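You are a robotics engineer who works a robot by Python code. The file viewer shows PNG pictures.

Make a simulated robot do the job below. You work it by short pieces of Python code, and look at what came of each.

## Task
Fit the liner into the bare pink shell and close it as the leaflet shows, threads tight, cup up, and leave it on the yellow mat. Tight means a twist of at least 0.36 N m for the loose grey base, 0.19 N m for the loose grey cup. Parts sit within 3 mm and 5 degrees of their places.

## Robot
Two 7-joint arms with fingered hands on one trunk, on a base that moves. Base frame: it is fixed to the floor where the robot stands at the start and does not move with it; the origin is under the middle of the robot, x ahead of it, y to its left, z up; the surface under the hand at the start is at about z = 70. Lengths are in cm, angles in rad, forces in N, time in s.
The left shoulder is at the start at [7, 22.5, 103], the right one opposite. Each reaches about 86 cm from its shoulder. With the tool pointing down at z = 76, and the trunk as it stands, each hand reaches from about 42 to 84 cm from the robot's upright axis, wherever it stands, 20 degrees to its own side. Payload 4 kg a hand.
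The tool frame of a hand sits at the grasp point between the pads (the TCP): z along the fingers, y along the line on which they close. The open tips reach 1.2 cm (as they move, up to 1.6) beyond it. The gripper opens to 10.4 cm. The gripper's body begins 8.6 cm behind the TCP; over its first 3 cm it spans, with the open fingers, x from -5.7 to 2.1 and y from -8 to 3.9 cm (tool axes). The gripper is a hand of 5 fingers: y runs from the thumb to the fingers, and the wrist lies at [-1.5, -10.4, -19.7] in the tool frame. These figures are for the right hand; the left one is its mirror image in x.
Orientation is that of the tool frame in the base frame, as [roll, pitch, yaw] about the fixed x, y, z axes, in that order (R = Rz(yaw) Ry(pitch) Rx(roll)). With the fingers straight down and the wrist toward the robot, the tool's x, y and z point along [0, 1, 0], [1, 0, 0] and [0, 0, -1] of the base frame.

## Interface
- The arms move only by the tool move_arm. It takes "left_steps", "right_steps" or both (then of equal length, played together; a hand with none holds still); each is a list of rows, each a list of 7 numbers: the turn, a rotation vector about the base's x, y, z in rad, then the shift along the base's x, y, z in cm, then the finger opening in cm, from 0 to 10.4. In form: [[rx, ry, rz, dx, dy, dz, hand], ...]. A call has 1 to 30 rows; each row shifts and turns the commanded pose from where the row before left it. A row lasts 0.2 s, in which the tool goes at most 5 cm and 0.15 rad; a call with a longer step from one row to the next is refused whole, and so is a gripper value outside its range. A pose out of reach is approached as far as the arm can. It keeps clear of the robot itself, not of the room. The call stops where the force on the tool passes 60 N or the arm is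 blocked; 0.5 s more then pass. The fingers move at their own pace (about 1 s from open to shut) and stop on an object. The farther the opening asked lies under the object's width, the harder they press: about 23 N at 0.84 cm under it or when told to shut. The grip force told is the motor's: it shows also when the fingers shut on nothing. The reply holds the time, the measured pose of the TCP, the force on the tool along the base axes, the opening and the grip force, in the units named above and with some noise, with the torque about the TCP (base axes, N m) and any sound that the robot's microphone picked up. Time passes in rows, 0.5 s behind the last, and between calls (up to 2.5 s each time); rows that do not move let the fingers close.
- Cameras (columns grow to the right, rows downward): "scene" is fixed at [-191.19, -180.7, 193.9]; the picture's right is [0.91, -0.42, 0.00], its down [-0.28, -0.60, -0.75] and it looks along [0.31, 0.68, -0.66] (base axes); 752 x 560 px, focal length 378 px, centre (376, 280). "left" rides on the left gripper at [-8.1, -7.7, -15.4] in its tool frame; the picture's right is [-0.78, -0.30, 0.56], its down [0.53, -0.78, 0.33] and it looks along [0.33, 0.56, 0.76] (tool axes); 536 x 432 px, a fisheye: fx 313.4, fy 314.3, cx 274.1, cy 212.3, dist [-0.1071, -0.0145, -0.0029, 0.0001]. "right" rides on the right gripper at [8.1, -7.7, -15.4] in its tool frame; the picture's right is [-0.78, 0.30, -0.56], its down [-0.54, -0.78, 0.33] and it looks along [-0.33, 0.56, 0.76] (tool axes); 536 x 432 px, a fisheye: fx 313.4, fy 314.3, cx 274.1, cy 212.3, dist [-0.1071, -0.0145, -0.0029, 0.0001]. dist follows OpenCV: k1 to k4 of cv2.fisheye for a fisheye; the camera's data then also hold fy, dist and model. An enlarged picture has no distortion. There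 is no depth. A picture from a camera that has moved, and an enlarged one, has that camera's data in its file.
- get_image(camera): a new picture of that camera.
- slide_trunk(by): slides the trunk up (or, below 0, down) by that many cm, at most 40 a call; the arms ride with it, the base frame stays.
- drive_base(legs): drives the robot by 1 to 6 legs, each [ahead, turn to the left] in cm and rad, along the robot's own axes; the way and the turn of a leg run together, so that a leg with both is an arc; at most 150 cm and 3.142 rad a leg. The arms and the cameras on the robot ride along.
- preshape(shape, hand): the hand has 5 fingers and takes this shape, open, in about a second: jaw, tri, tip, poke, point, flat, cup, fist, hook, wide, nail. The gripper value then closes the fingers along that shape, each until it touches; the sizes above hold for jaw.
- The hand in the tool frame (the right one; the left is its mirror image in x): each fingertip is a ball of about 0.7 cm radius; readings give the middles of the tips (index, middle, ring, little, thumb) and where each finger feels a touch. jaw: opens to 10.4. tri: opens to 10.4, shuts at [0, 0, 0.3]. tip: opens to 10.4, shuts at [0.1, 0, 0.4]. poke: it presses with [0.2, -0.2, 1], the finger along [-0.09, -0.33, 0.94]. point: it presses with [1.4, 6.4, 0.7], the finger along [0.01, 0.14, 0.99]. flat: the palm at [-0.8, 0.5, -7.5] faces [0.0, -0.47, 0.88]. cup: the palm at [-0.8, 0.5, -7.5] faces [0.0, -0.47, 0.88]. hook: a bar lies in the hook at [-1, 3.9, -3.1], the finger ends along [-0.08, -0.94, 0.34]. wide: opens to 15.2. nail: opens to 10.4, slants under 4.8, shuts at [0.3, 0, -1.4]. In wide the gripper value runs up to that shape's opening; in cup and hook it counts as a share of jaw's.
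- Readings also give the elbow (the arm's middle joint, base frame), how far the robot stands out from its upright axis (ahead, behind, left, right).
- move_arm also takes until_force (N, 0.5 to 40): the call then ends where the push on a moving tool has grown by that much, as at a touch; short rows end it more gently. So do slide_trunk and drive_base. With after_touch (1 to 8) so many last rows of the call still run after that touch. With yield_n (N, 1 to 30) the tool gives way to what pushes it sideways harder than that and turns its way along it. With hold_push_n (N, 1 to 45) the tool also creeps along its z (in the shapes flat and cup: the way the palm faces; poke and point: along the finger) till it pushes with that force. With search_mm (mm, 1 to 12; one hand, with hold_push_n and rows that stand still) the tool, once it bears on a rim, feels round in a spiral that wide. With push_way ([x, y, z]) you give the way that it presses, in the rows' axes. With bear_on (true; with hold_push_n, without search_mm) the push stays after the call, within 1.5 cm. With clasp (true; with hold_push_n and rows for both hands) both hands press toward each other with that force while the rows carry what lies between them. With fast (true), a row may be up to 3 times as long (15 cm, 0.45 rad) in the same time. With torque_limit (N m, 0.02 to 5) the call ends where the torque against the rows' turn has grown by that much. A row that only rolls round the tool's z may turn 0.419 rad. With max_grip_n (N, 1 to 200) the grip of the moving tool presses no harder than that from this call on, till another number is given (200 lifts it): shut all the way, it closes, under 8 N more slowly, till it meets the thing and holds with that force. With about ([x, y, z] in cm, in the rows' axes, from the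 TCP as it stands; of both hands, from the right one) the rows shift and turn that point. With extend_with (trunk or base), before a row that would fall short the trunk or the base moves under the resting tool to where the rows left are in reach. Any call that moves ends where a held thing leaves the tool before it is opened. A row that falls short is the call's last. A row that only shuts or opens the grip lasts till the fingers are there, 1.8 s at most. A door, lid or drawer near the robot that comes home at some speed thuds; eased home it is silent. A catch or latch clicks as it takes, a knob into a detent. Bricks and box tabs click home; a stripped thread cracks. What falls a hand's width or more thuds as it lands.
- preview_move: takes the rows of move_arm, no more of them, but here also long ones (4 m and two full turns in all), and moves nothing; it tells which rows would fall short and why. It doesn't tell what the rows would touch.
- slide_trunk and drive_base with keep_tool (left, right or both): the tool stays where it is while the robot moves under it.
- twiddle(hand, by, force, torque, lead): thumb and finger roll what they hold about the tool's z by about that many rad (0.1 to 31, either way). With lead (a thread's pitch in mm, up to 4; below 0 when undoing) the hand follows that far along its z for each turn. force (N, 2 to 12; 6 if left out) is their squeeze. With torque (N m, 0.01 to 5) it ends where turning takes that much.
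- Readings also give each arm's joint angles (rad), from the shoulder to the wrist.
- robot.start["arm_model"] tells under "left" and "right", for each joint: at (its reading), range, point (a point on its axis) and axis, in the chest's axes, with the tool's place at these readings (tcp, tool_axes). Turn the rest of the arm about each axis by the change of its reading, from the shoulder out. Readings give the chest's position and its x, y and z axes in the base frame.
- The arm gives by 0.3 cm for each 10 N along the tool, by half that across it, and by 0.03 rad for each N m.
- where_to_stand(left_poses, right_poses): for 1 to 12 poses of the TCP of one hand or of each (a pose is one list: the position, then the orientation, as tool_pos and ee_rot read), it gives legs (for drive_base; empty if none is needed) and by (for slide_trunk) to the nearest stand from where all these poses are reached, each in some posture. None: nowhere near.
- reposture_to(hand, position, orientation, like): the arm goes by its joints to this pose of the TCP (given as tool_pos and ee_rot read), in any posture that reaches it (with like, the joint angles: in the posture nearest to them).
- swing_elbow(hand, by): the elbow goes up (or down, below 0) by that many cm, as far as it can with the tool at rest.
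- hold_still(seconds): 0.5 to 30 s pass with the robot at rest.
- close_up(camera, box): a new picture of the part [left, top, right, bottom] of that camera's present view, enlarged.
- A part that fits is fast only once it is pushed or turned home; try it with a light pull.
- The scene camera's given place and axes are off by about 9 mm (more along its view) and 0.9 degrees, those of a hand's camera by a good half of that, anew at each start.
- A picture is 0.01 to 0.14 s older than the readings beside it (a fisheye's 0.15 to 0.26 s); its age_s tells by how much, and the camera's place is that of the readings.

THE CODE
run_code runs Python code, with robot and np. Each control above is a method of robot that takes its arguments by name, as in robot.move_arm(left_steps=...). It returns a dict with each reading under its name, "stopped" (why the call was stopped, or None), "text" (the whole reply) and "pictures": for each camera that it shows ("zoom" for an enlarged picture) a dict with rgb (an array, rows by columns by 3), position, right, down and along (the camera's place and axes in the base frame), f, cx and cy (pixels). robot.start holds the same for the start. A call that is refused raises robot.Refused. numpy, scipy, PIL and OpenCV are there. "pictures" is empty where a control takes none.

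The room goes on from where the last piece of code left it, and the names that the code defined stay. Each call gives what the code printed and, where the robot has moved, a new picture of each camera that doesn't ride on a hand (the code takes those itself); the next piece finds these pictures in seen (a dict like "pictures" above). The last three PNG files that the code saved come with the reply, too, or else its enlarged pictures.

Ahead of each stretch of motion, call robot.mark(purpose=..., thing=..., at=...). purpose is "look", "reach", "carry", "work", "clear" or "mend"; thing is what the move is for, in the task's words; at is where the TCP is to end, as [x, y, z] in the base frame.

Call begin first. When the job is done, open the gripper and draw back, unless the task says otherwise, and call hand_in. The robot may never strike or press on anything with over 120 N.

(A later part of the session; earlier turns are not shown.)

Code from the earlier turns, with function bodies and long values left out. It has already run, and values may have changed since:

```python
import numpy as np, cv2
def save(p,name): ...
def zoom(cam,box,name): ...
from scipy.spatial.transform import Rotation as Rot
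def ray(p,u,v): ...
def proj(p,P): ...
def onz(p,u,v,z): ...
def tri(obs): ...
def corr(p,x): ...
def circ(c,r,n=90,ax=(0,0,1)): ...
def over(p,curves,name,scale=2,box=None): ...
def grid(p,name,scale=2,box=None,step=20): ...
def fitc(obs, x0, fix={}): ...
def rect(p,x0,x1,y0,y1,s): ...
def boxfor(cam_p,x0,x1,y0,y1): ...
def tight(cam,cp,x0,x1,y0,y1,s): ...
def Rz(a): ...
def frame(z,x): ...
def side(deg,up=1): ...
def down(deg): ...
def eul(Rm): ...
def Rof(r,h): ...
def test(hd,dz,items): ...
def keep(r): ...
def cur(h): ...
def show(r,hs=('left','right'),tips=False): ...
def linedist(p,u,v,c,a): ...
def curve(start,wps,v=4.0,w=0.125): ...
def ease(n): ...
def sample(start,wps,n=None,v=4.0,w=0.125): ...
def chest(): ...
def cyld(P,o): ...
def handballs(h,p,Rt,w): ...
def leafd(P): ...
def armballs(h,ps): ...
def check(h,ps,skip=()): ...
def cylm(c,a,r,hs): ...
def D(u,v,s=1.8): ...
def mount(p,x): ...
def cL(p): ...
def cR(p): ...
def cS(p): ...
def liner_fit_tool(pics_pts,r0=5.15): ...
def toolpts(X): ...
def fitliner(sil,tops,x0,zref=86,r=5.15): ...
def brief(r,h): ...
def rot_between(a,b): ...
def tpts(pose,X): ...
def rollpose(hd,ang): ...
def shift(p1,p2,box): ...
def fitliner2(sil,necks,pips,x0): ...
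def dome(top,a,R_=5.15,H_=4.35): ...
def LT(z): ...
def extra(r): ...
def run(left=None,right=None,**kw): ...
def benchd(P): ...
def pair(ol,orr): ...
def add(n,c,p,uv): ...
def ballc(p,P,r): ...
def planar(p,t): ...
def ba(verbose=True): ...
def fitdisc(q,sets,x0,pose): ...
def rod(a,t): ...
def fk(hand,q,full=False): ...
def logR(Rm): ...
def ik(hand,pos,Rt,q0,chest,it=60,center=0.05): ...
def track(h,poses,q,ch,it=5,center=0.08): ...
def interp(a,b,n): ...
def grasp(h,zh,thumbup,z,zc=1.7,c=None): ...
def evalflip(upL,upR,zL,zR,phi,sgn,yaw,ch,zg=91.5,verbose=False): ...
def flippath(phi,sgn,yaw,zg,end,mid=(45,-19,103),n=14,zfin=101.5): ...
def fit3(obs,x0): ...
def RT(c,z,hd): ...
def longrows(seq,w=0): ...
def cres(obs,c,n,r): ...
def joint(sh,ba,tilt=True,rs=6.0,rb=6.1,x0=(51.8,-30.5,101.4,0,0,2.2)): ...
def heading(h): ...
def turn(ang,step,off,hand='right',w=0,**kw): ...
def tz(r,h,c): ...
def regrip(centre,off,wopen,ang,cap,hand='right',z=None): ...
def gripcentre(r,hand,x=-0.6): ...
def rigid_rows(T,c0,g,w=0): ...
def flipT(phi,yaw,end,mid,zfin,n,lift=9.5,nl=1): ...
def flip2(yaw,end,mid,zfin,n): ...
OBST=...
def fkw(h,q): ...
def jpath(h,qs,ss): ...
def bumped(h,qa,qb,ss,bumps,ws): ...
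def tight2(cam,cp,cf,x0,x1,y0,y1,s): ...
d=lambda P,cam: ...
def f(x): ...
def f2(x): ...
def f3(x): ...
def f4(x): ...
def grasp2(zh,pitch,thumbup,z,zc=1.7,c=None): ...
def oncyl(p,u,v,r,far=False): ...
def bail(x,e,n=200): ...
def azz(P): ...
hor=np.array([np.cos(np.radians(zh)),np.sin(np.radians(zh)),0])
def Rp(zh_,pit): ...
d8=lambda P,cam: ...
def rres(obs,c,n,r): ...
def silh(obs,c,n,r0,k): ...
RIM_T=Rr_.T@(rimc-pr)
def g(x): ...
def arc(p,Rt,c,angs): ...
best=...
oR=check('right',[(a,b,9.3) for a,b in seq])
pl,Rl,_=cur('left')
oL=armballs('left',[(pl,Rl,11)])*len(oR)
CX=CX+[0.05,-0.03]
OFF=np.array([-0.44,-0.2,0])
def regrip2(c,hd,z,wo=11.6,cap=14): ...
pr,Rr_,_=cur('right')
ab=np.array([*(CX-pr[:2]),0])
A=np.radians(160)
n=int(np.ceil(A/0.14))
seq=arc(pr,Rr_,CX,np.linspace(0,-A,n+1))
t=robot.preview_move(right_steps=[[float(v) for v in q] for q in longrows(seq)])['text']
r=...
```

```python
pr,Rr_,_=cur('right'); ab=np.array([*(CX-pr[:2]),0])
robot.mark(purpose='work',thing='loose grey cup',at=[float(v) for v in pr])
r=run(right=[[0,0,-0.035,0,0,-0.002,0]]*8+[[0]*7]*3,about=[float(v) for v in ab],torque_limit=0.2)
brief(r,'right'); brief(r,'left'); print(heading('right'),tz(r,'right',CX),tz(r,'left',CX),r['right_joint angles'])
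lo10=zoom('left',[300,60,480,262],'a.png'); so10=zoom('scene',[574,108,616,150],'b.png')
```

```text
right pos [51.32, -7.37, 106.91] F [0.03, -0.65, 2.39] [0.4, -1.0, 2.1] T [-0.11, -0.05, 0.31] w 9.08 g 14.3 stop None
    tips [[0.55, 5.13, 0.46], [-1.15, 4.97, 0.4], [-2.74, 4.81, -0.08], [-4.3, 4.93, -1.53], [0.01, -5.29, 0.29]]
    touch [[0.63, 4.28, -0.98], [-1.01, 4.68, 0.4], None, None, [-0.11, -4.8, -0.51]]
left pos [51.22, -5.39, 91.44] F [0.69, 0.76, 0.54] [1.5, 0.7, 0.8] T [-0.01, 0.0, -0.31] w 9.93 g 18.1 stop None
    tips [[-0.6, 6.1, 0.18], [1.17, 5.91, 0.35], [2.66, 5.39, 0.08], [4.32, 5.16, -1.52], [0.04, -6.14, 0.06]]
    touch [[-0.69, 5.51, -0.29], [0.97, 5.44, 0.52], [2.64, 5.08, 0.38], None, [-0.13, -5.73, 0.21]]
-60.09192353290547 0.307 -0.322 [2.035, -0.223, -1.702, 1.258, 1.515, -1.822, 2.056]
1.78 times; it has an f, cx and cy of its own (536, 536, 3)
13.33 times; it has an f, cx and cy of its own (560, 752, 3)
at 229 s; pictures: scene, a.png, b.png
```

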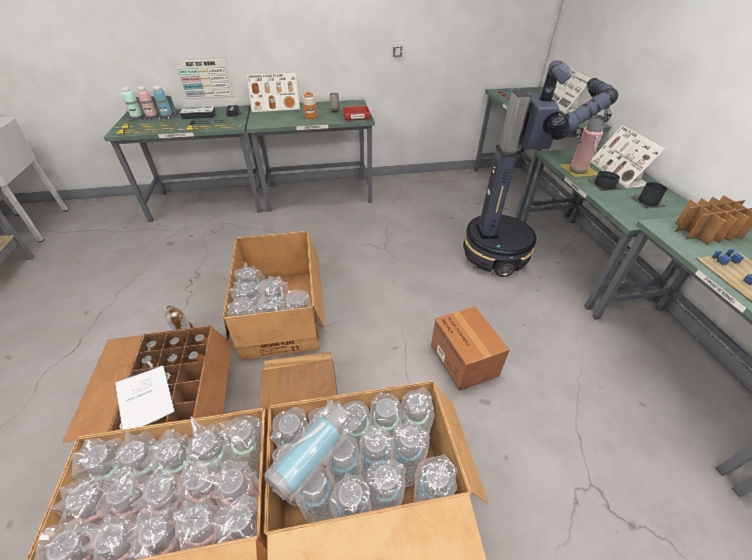

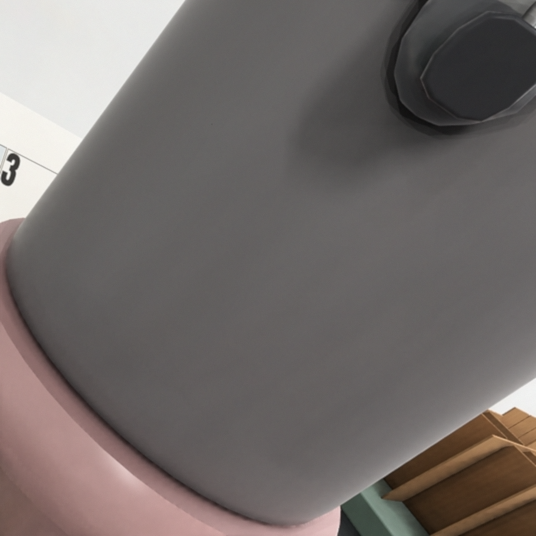

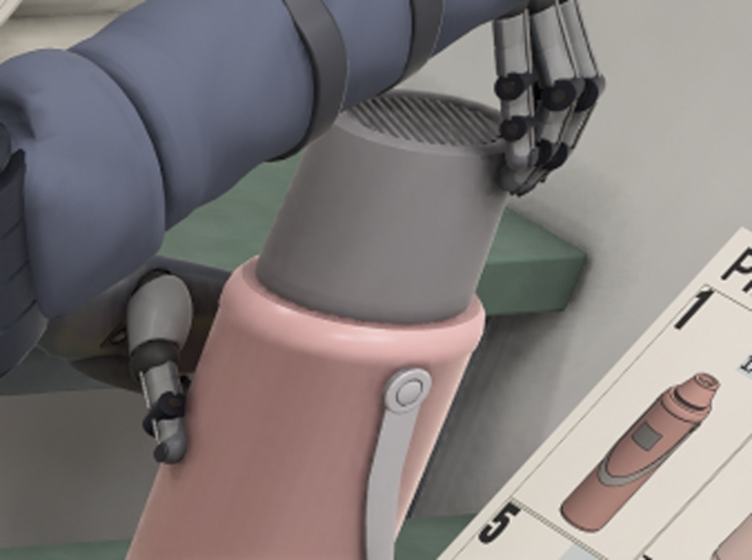

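```python
pr,Rr_,_=cur('right'); pl,Rl,_=cur('left')
wR=[(np.array([CX[0]+0.3,CX[1],110.3]),down(-45),11.6),(np.array([49.5,-16,112.5]),down(-20),11.6),(np.array([46,-27,111.5]),down(5),11.6)]
rowsR,psR=sample((pr,Rr_,11.6),wR,n=14)
wL=[(pl-hor*7+[0,0,1.5],Rl,15.2),(pl-hor*15+[-2,0,5],Rp(-97,24),15.2)]
rowsL,psL=sample((pl,Rl,15.2),wL,n=10)
rowsL=[[0]*6+[15.2]]*4+rowsL; psL=[psL[0]]*4+psL
OBST['cup']=(CX,4.9,100,108.2); OBST['flask']=(CX,6.1,69,99.9)
oR=check('right',psR,skip=('neck','mouth','stopper')); oL=check('left',psL,skip=('neck','mouth','stopper')); print(pair(oL,oR))
print([float(o[2][1].round(2)) for o in oR]); print([round(float((cyld(o[0],OBST['cup'])-o[1]).min()),1) for o in oR])
print(np.linalg.norm(np.array(rowsR)[:,:3],axis=1).max())
t=robot.preview_move(right_steps=rowsR,left_steps=rowsL)['text']; print(t)
```

```text
right 14 rows; clear {'flask': (6.1, 0, 3), 'pivot': (8.4, 0, 0), 'cup': (0.6, 0, 0)} maxerr [0. 0.] q end [ 1.92  0.69 -1.46  1.85  1.49 -1.33  0.76] elb [ 14.52 -50.65 123.25]
left 14 rows; clear {'flask': (1.5, 0, 0), 'pivot': (0.9, 0, 8), 'cup': (5.1, 0, 8)} maxerr [0. 0.] q end [-0.46  0.91  0.48  2.22 -1.55  0.71 -2.39] elb [17.76 45.8  95.6 ]
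[4.8, 5.0, 5.5, 6.2, 7.0, 9.2, 12.8, 17.2, 21.3, 23.8, 26.8, 30.1, 32.6, 34.7, 35.9]
[-0.23, -0.23, -0.2, -0.17, -0.13, -0.07, 0.02, 0.12, 0.21, 0.3, 0.39, 0.49, 0.58, 0.65, 0.69]
[0.6, 0.6, 0.6, 1.2, 1.8, 2.2, 2.8, 3.6, 4.9, 6.6, 8.4, 9.7, 11.1, 12.3, 13.0]
0.09162310445036034
every row is in reach
left fingertips at the last pose, as now bent (base frame): [[57.1, 8.3, 96.8], [57.0, 8.8, 95.2], [56.5, 9.8, 93.8], [56.6, 12.0, 93.1], [45.0, 10.0, 96.3]]
right fingertips at the last pose, as now bent (base frame): [[51.2, -26.0, 111.0], [51.2, -27.7, 111.1], [51.1, -29.3, 111.5], [51.3, -30.9, 113.0], [40.8, -27.3, 111.2]]
at 229 s; pictures: scene
```

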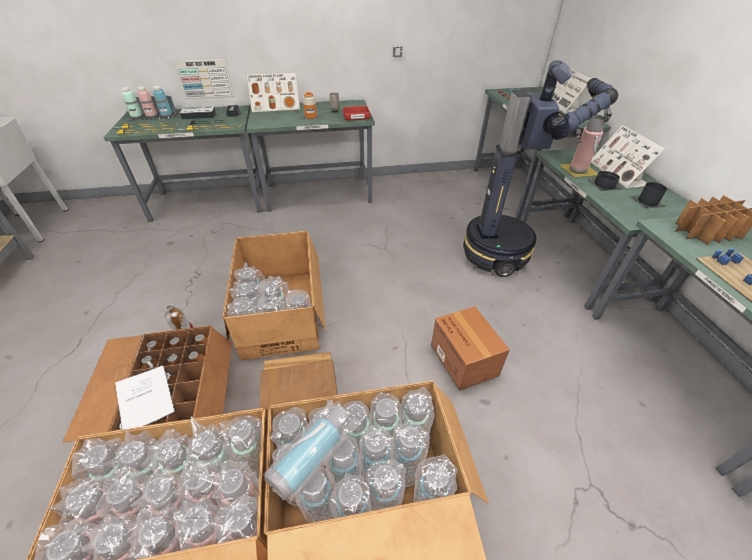

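```python
robot.mark(purpose='clear',thing='flask',at=[float(v) for v in psR[-1][0]])
r=run(right=[[0]*6+[11.6]]+rowsR,left=[[0]*7]+rowsL); brief(r,'right'); brief(r,'left'); print(r['text'][-400:])
lp1=robot.get_image(camera='left')['pictures']['left']; save(lp1,'a.png')
rp1=robot.get_image(camera='right')['pictures']['right']; save(rp1,'b.png')
sp1=zoom('scene',[555,105,640,185],'c.png')
```

```text
right pos [45.92, -26.95, 111.72] F None [-0.3, -0.9, -0.5] T [0.01, 0.01, -0.01] w 11.74 g 0.1 stop None
    tips [[0.58, 6.52, -0.17], [-1.07, 6.47, 0.06], [-2.67, 6.61, -0.31], [-4.31, 6.31, -2.38], [0.05, -6.52, -0.22]]
    touch None
left pos [51.18, 9.54, 96.32] F None [-0.5, 0.2, 0.3] T [-0.02, 0.01, 0.01] w 15.23 g 0.2 stop None
    tips [[-0.59, 8.18, -1.37], [1.08, 8.33, -1.38], [2.75, 8.44, -1.67], [4.54, 7.63, -3.63], [-0.04, -8.39, -1.52]]
    touch None
79, -50.47, 123.72]
left joints allow a turn about the tool's z of: [0.349, -6.283]
right joints allow a turn about the tool's z of: [2.618, -2.269]
trunk travel left (down, up): [-63.4, 30.6]
robot x, y, heading: [0.18, -0.03, -0.371]
stands out: [61.2, 27.0, 59.6, 48.4]
chest position: [0.02, 0.01, 114.03]
chest axes: [[0.9307, -0.3657, -0.0001], [0.3657, 0.9307, -0.0001], [0.0001, 0.0001, 1.0]]
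7.00 times; it has an f, cx and cy of its own (560, 752, 3)
at 234 s; pictures: scene, a.png, b.png, c.png
```

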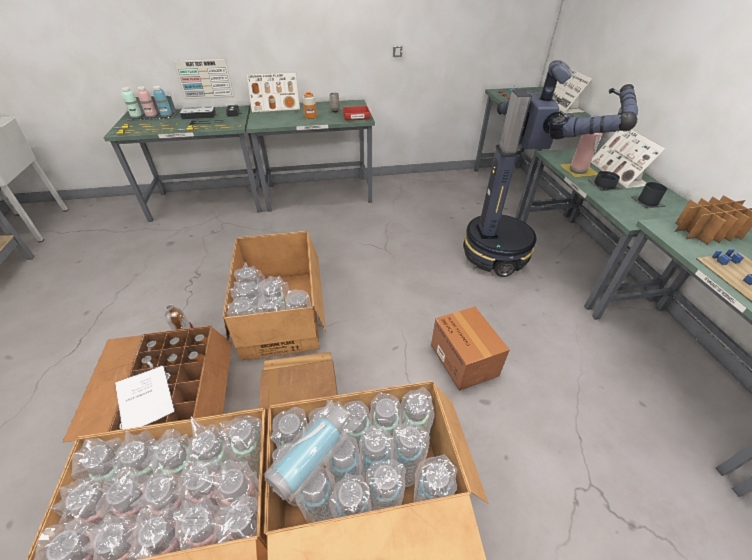

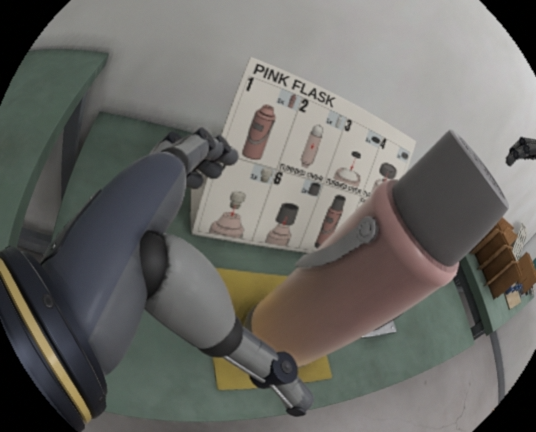

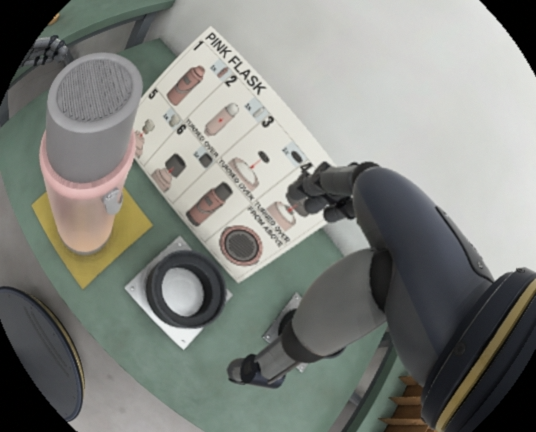

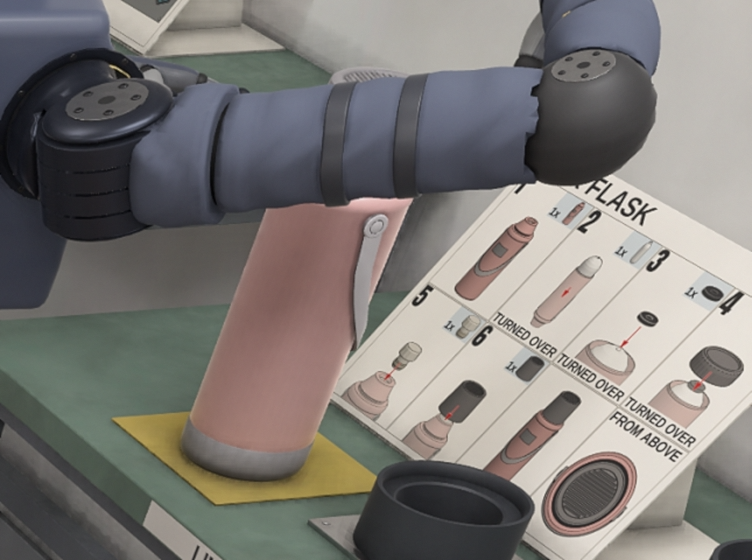

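```python
lq=zoom('left',[350,110,520,300],'a.png')
rq=zoom('right',[20,40,170,290],'b.png')
sq=zoom('scene',[564,156,598,182],'c.png')
over(cL(lq),[circ([*CX,100.0],4.92),circ([*CX,108.1],4.55)],'a.png',scale=1.6)
```

```text
1.61 times; it has an f, cx and cy of its own (536, 536, 3)
0.67 times; it has an f, cx and cy of its own (536, 536, 3)
16.00 times; it has an f, cx and cy of its own (560, 752, 3)
at 234 s; pictures: b.png, c.png, a.png
```

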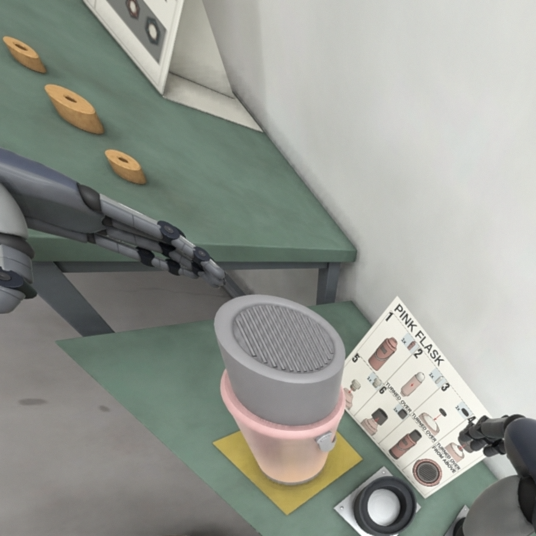

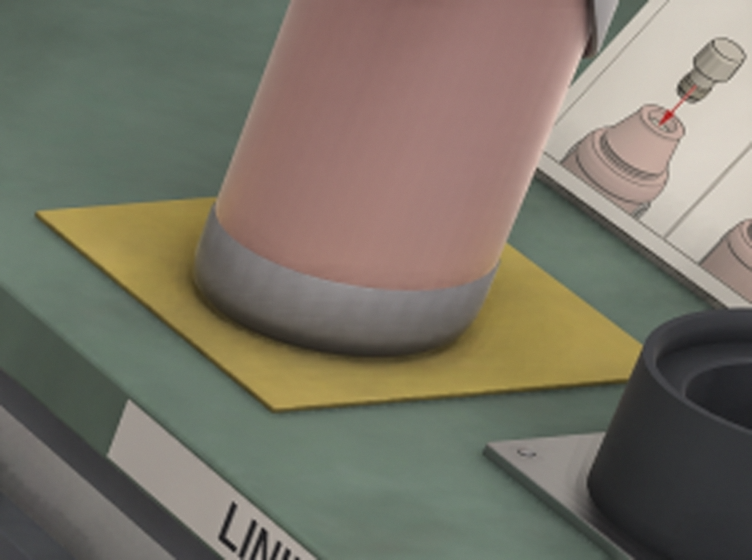

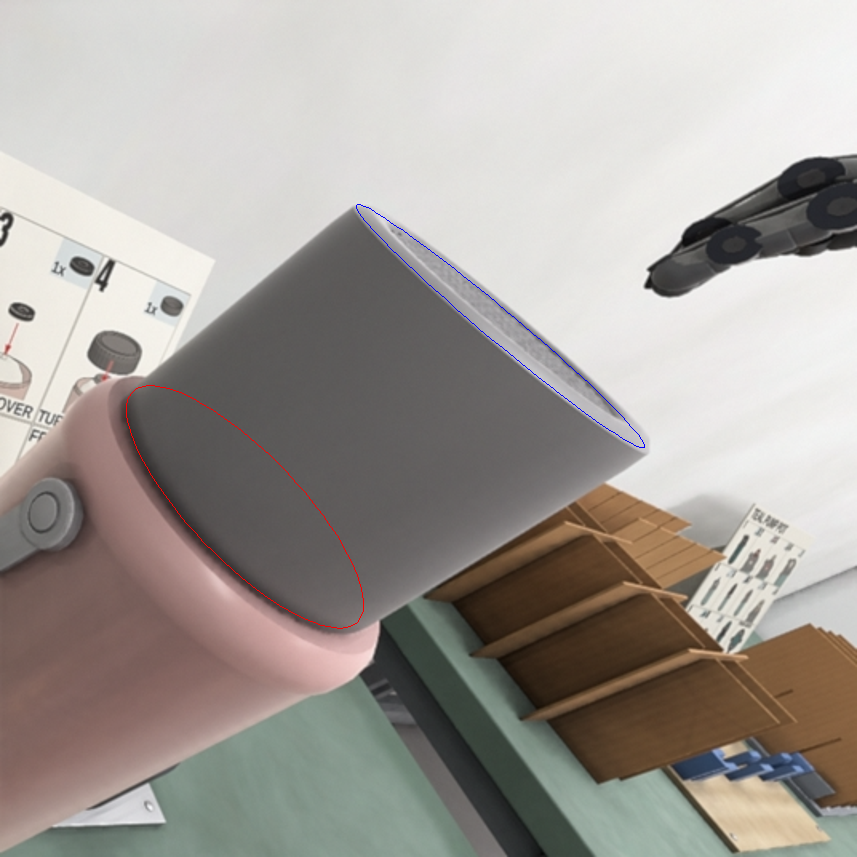

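Request:
hand_in()

```text
Handed in.
```

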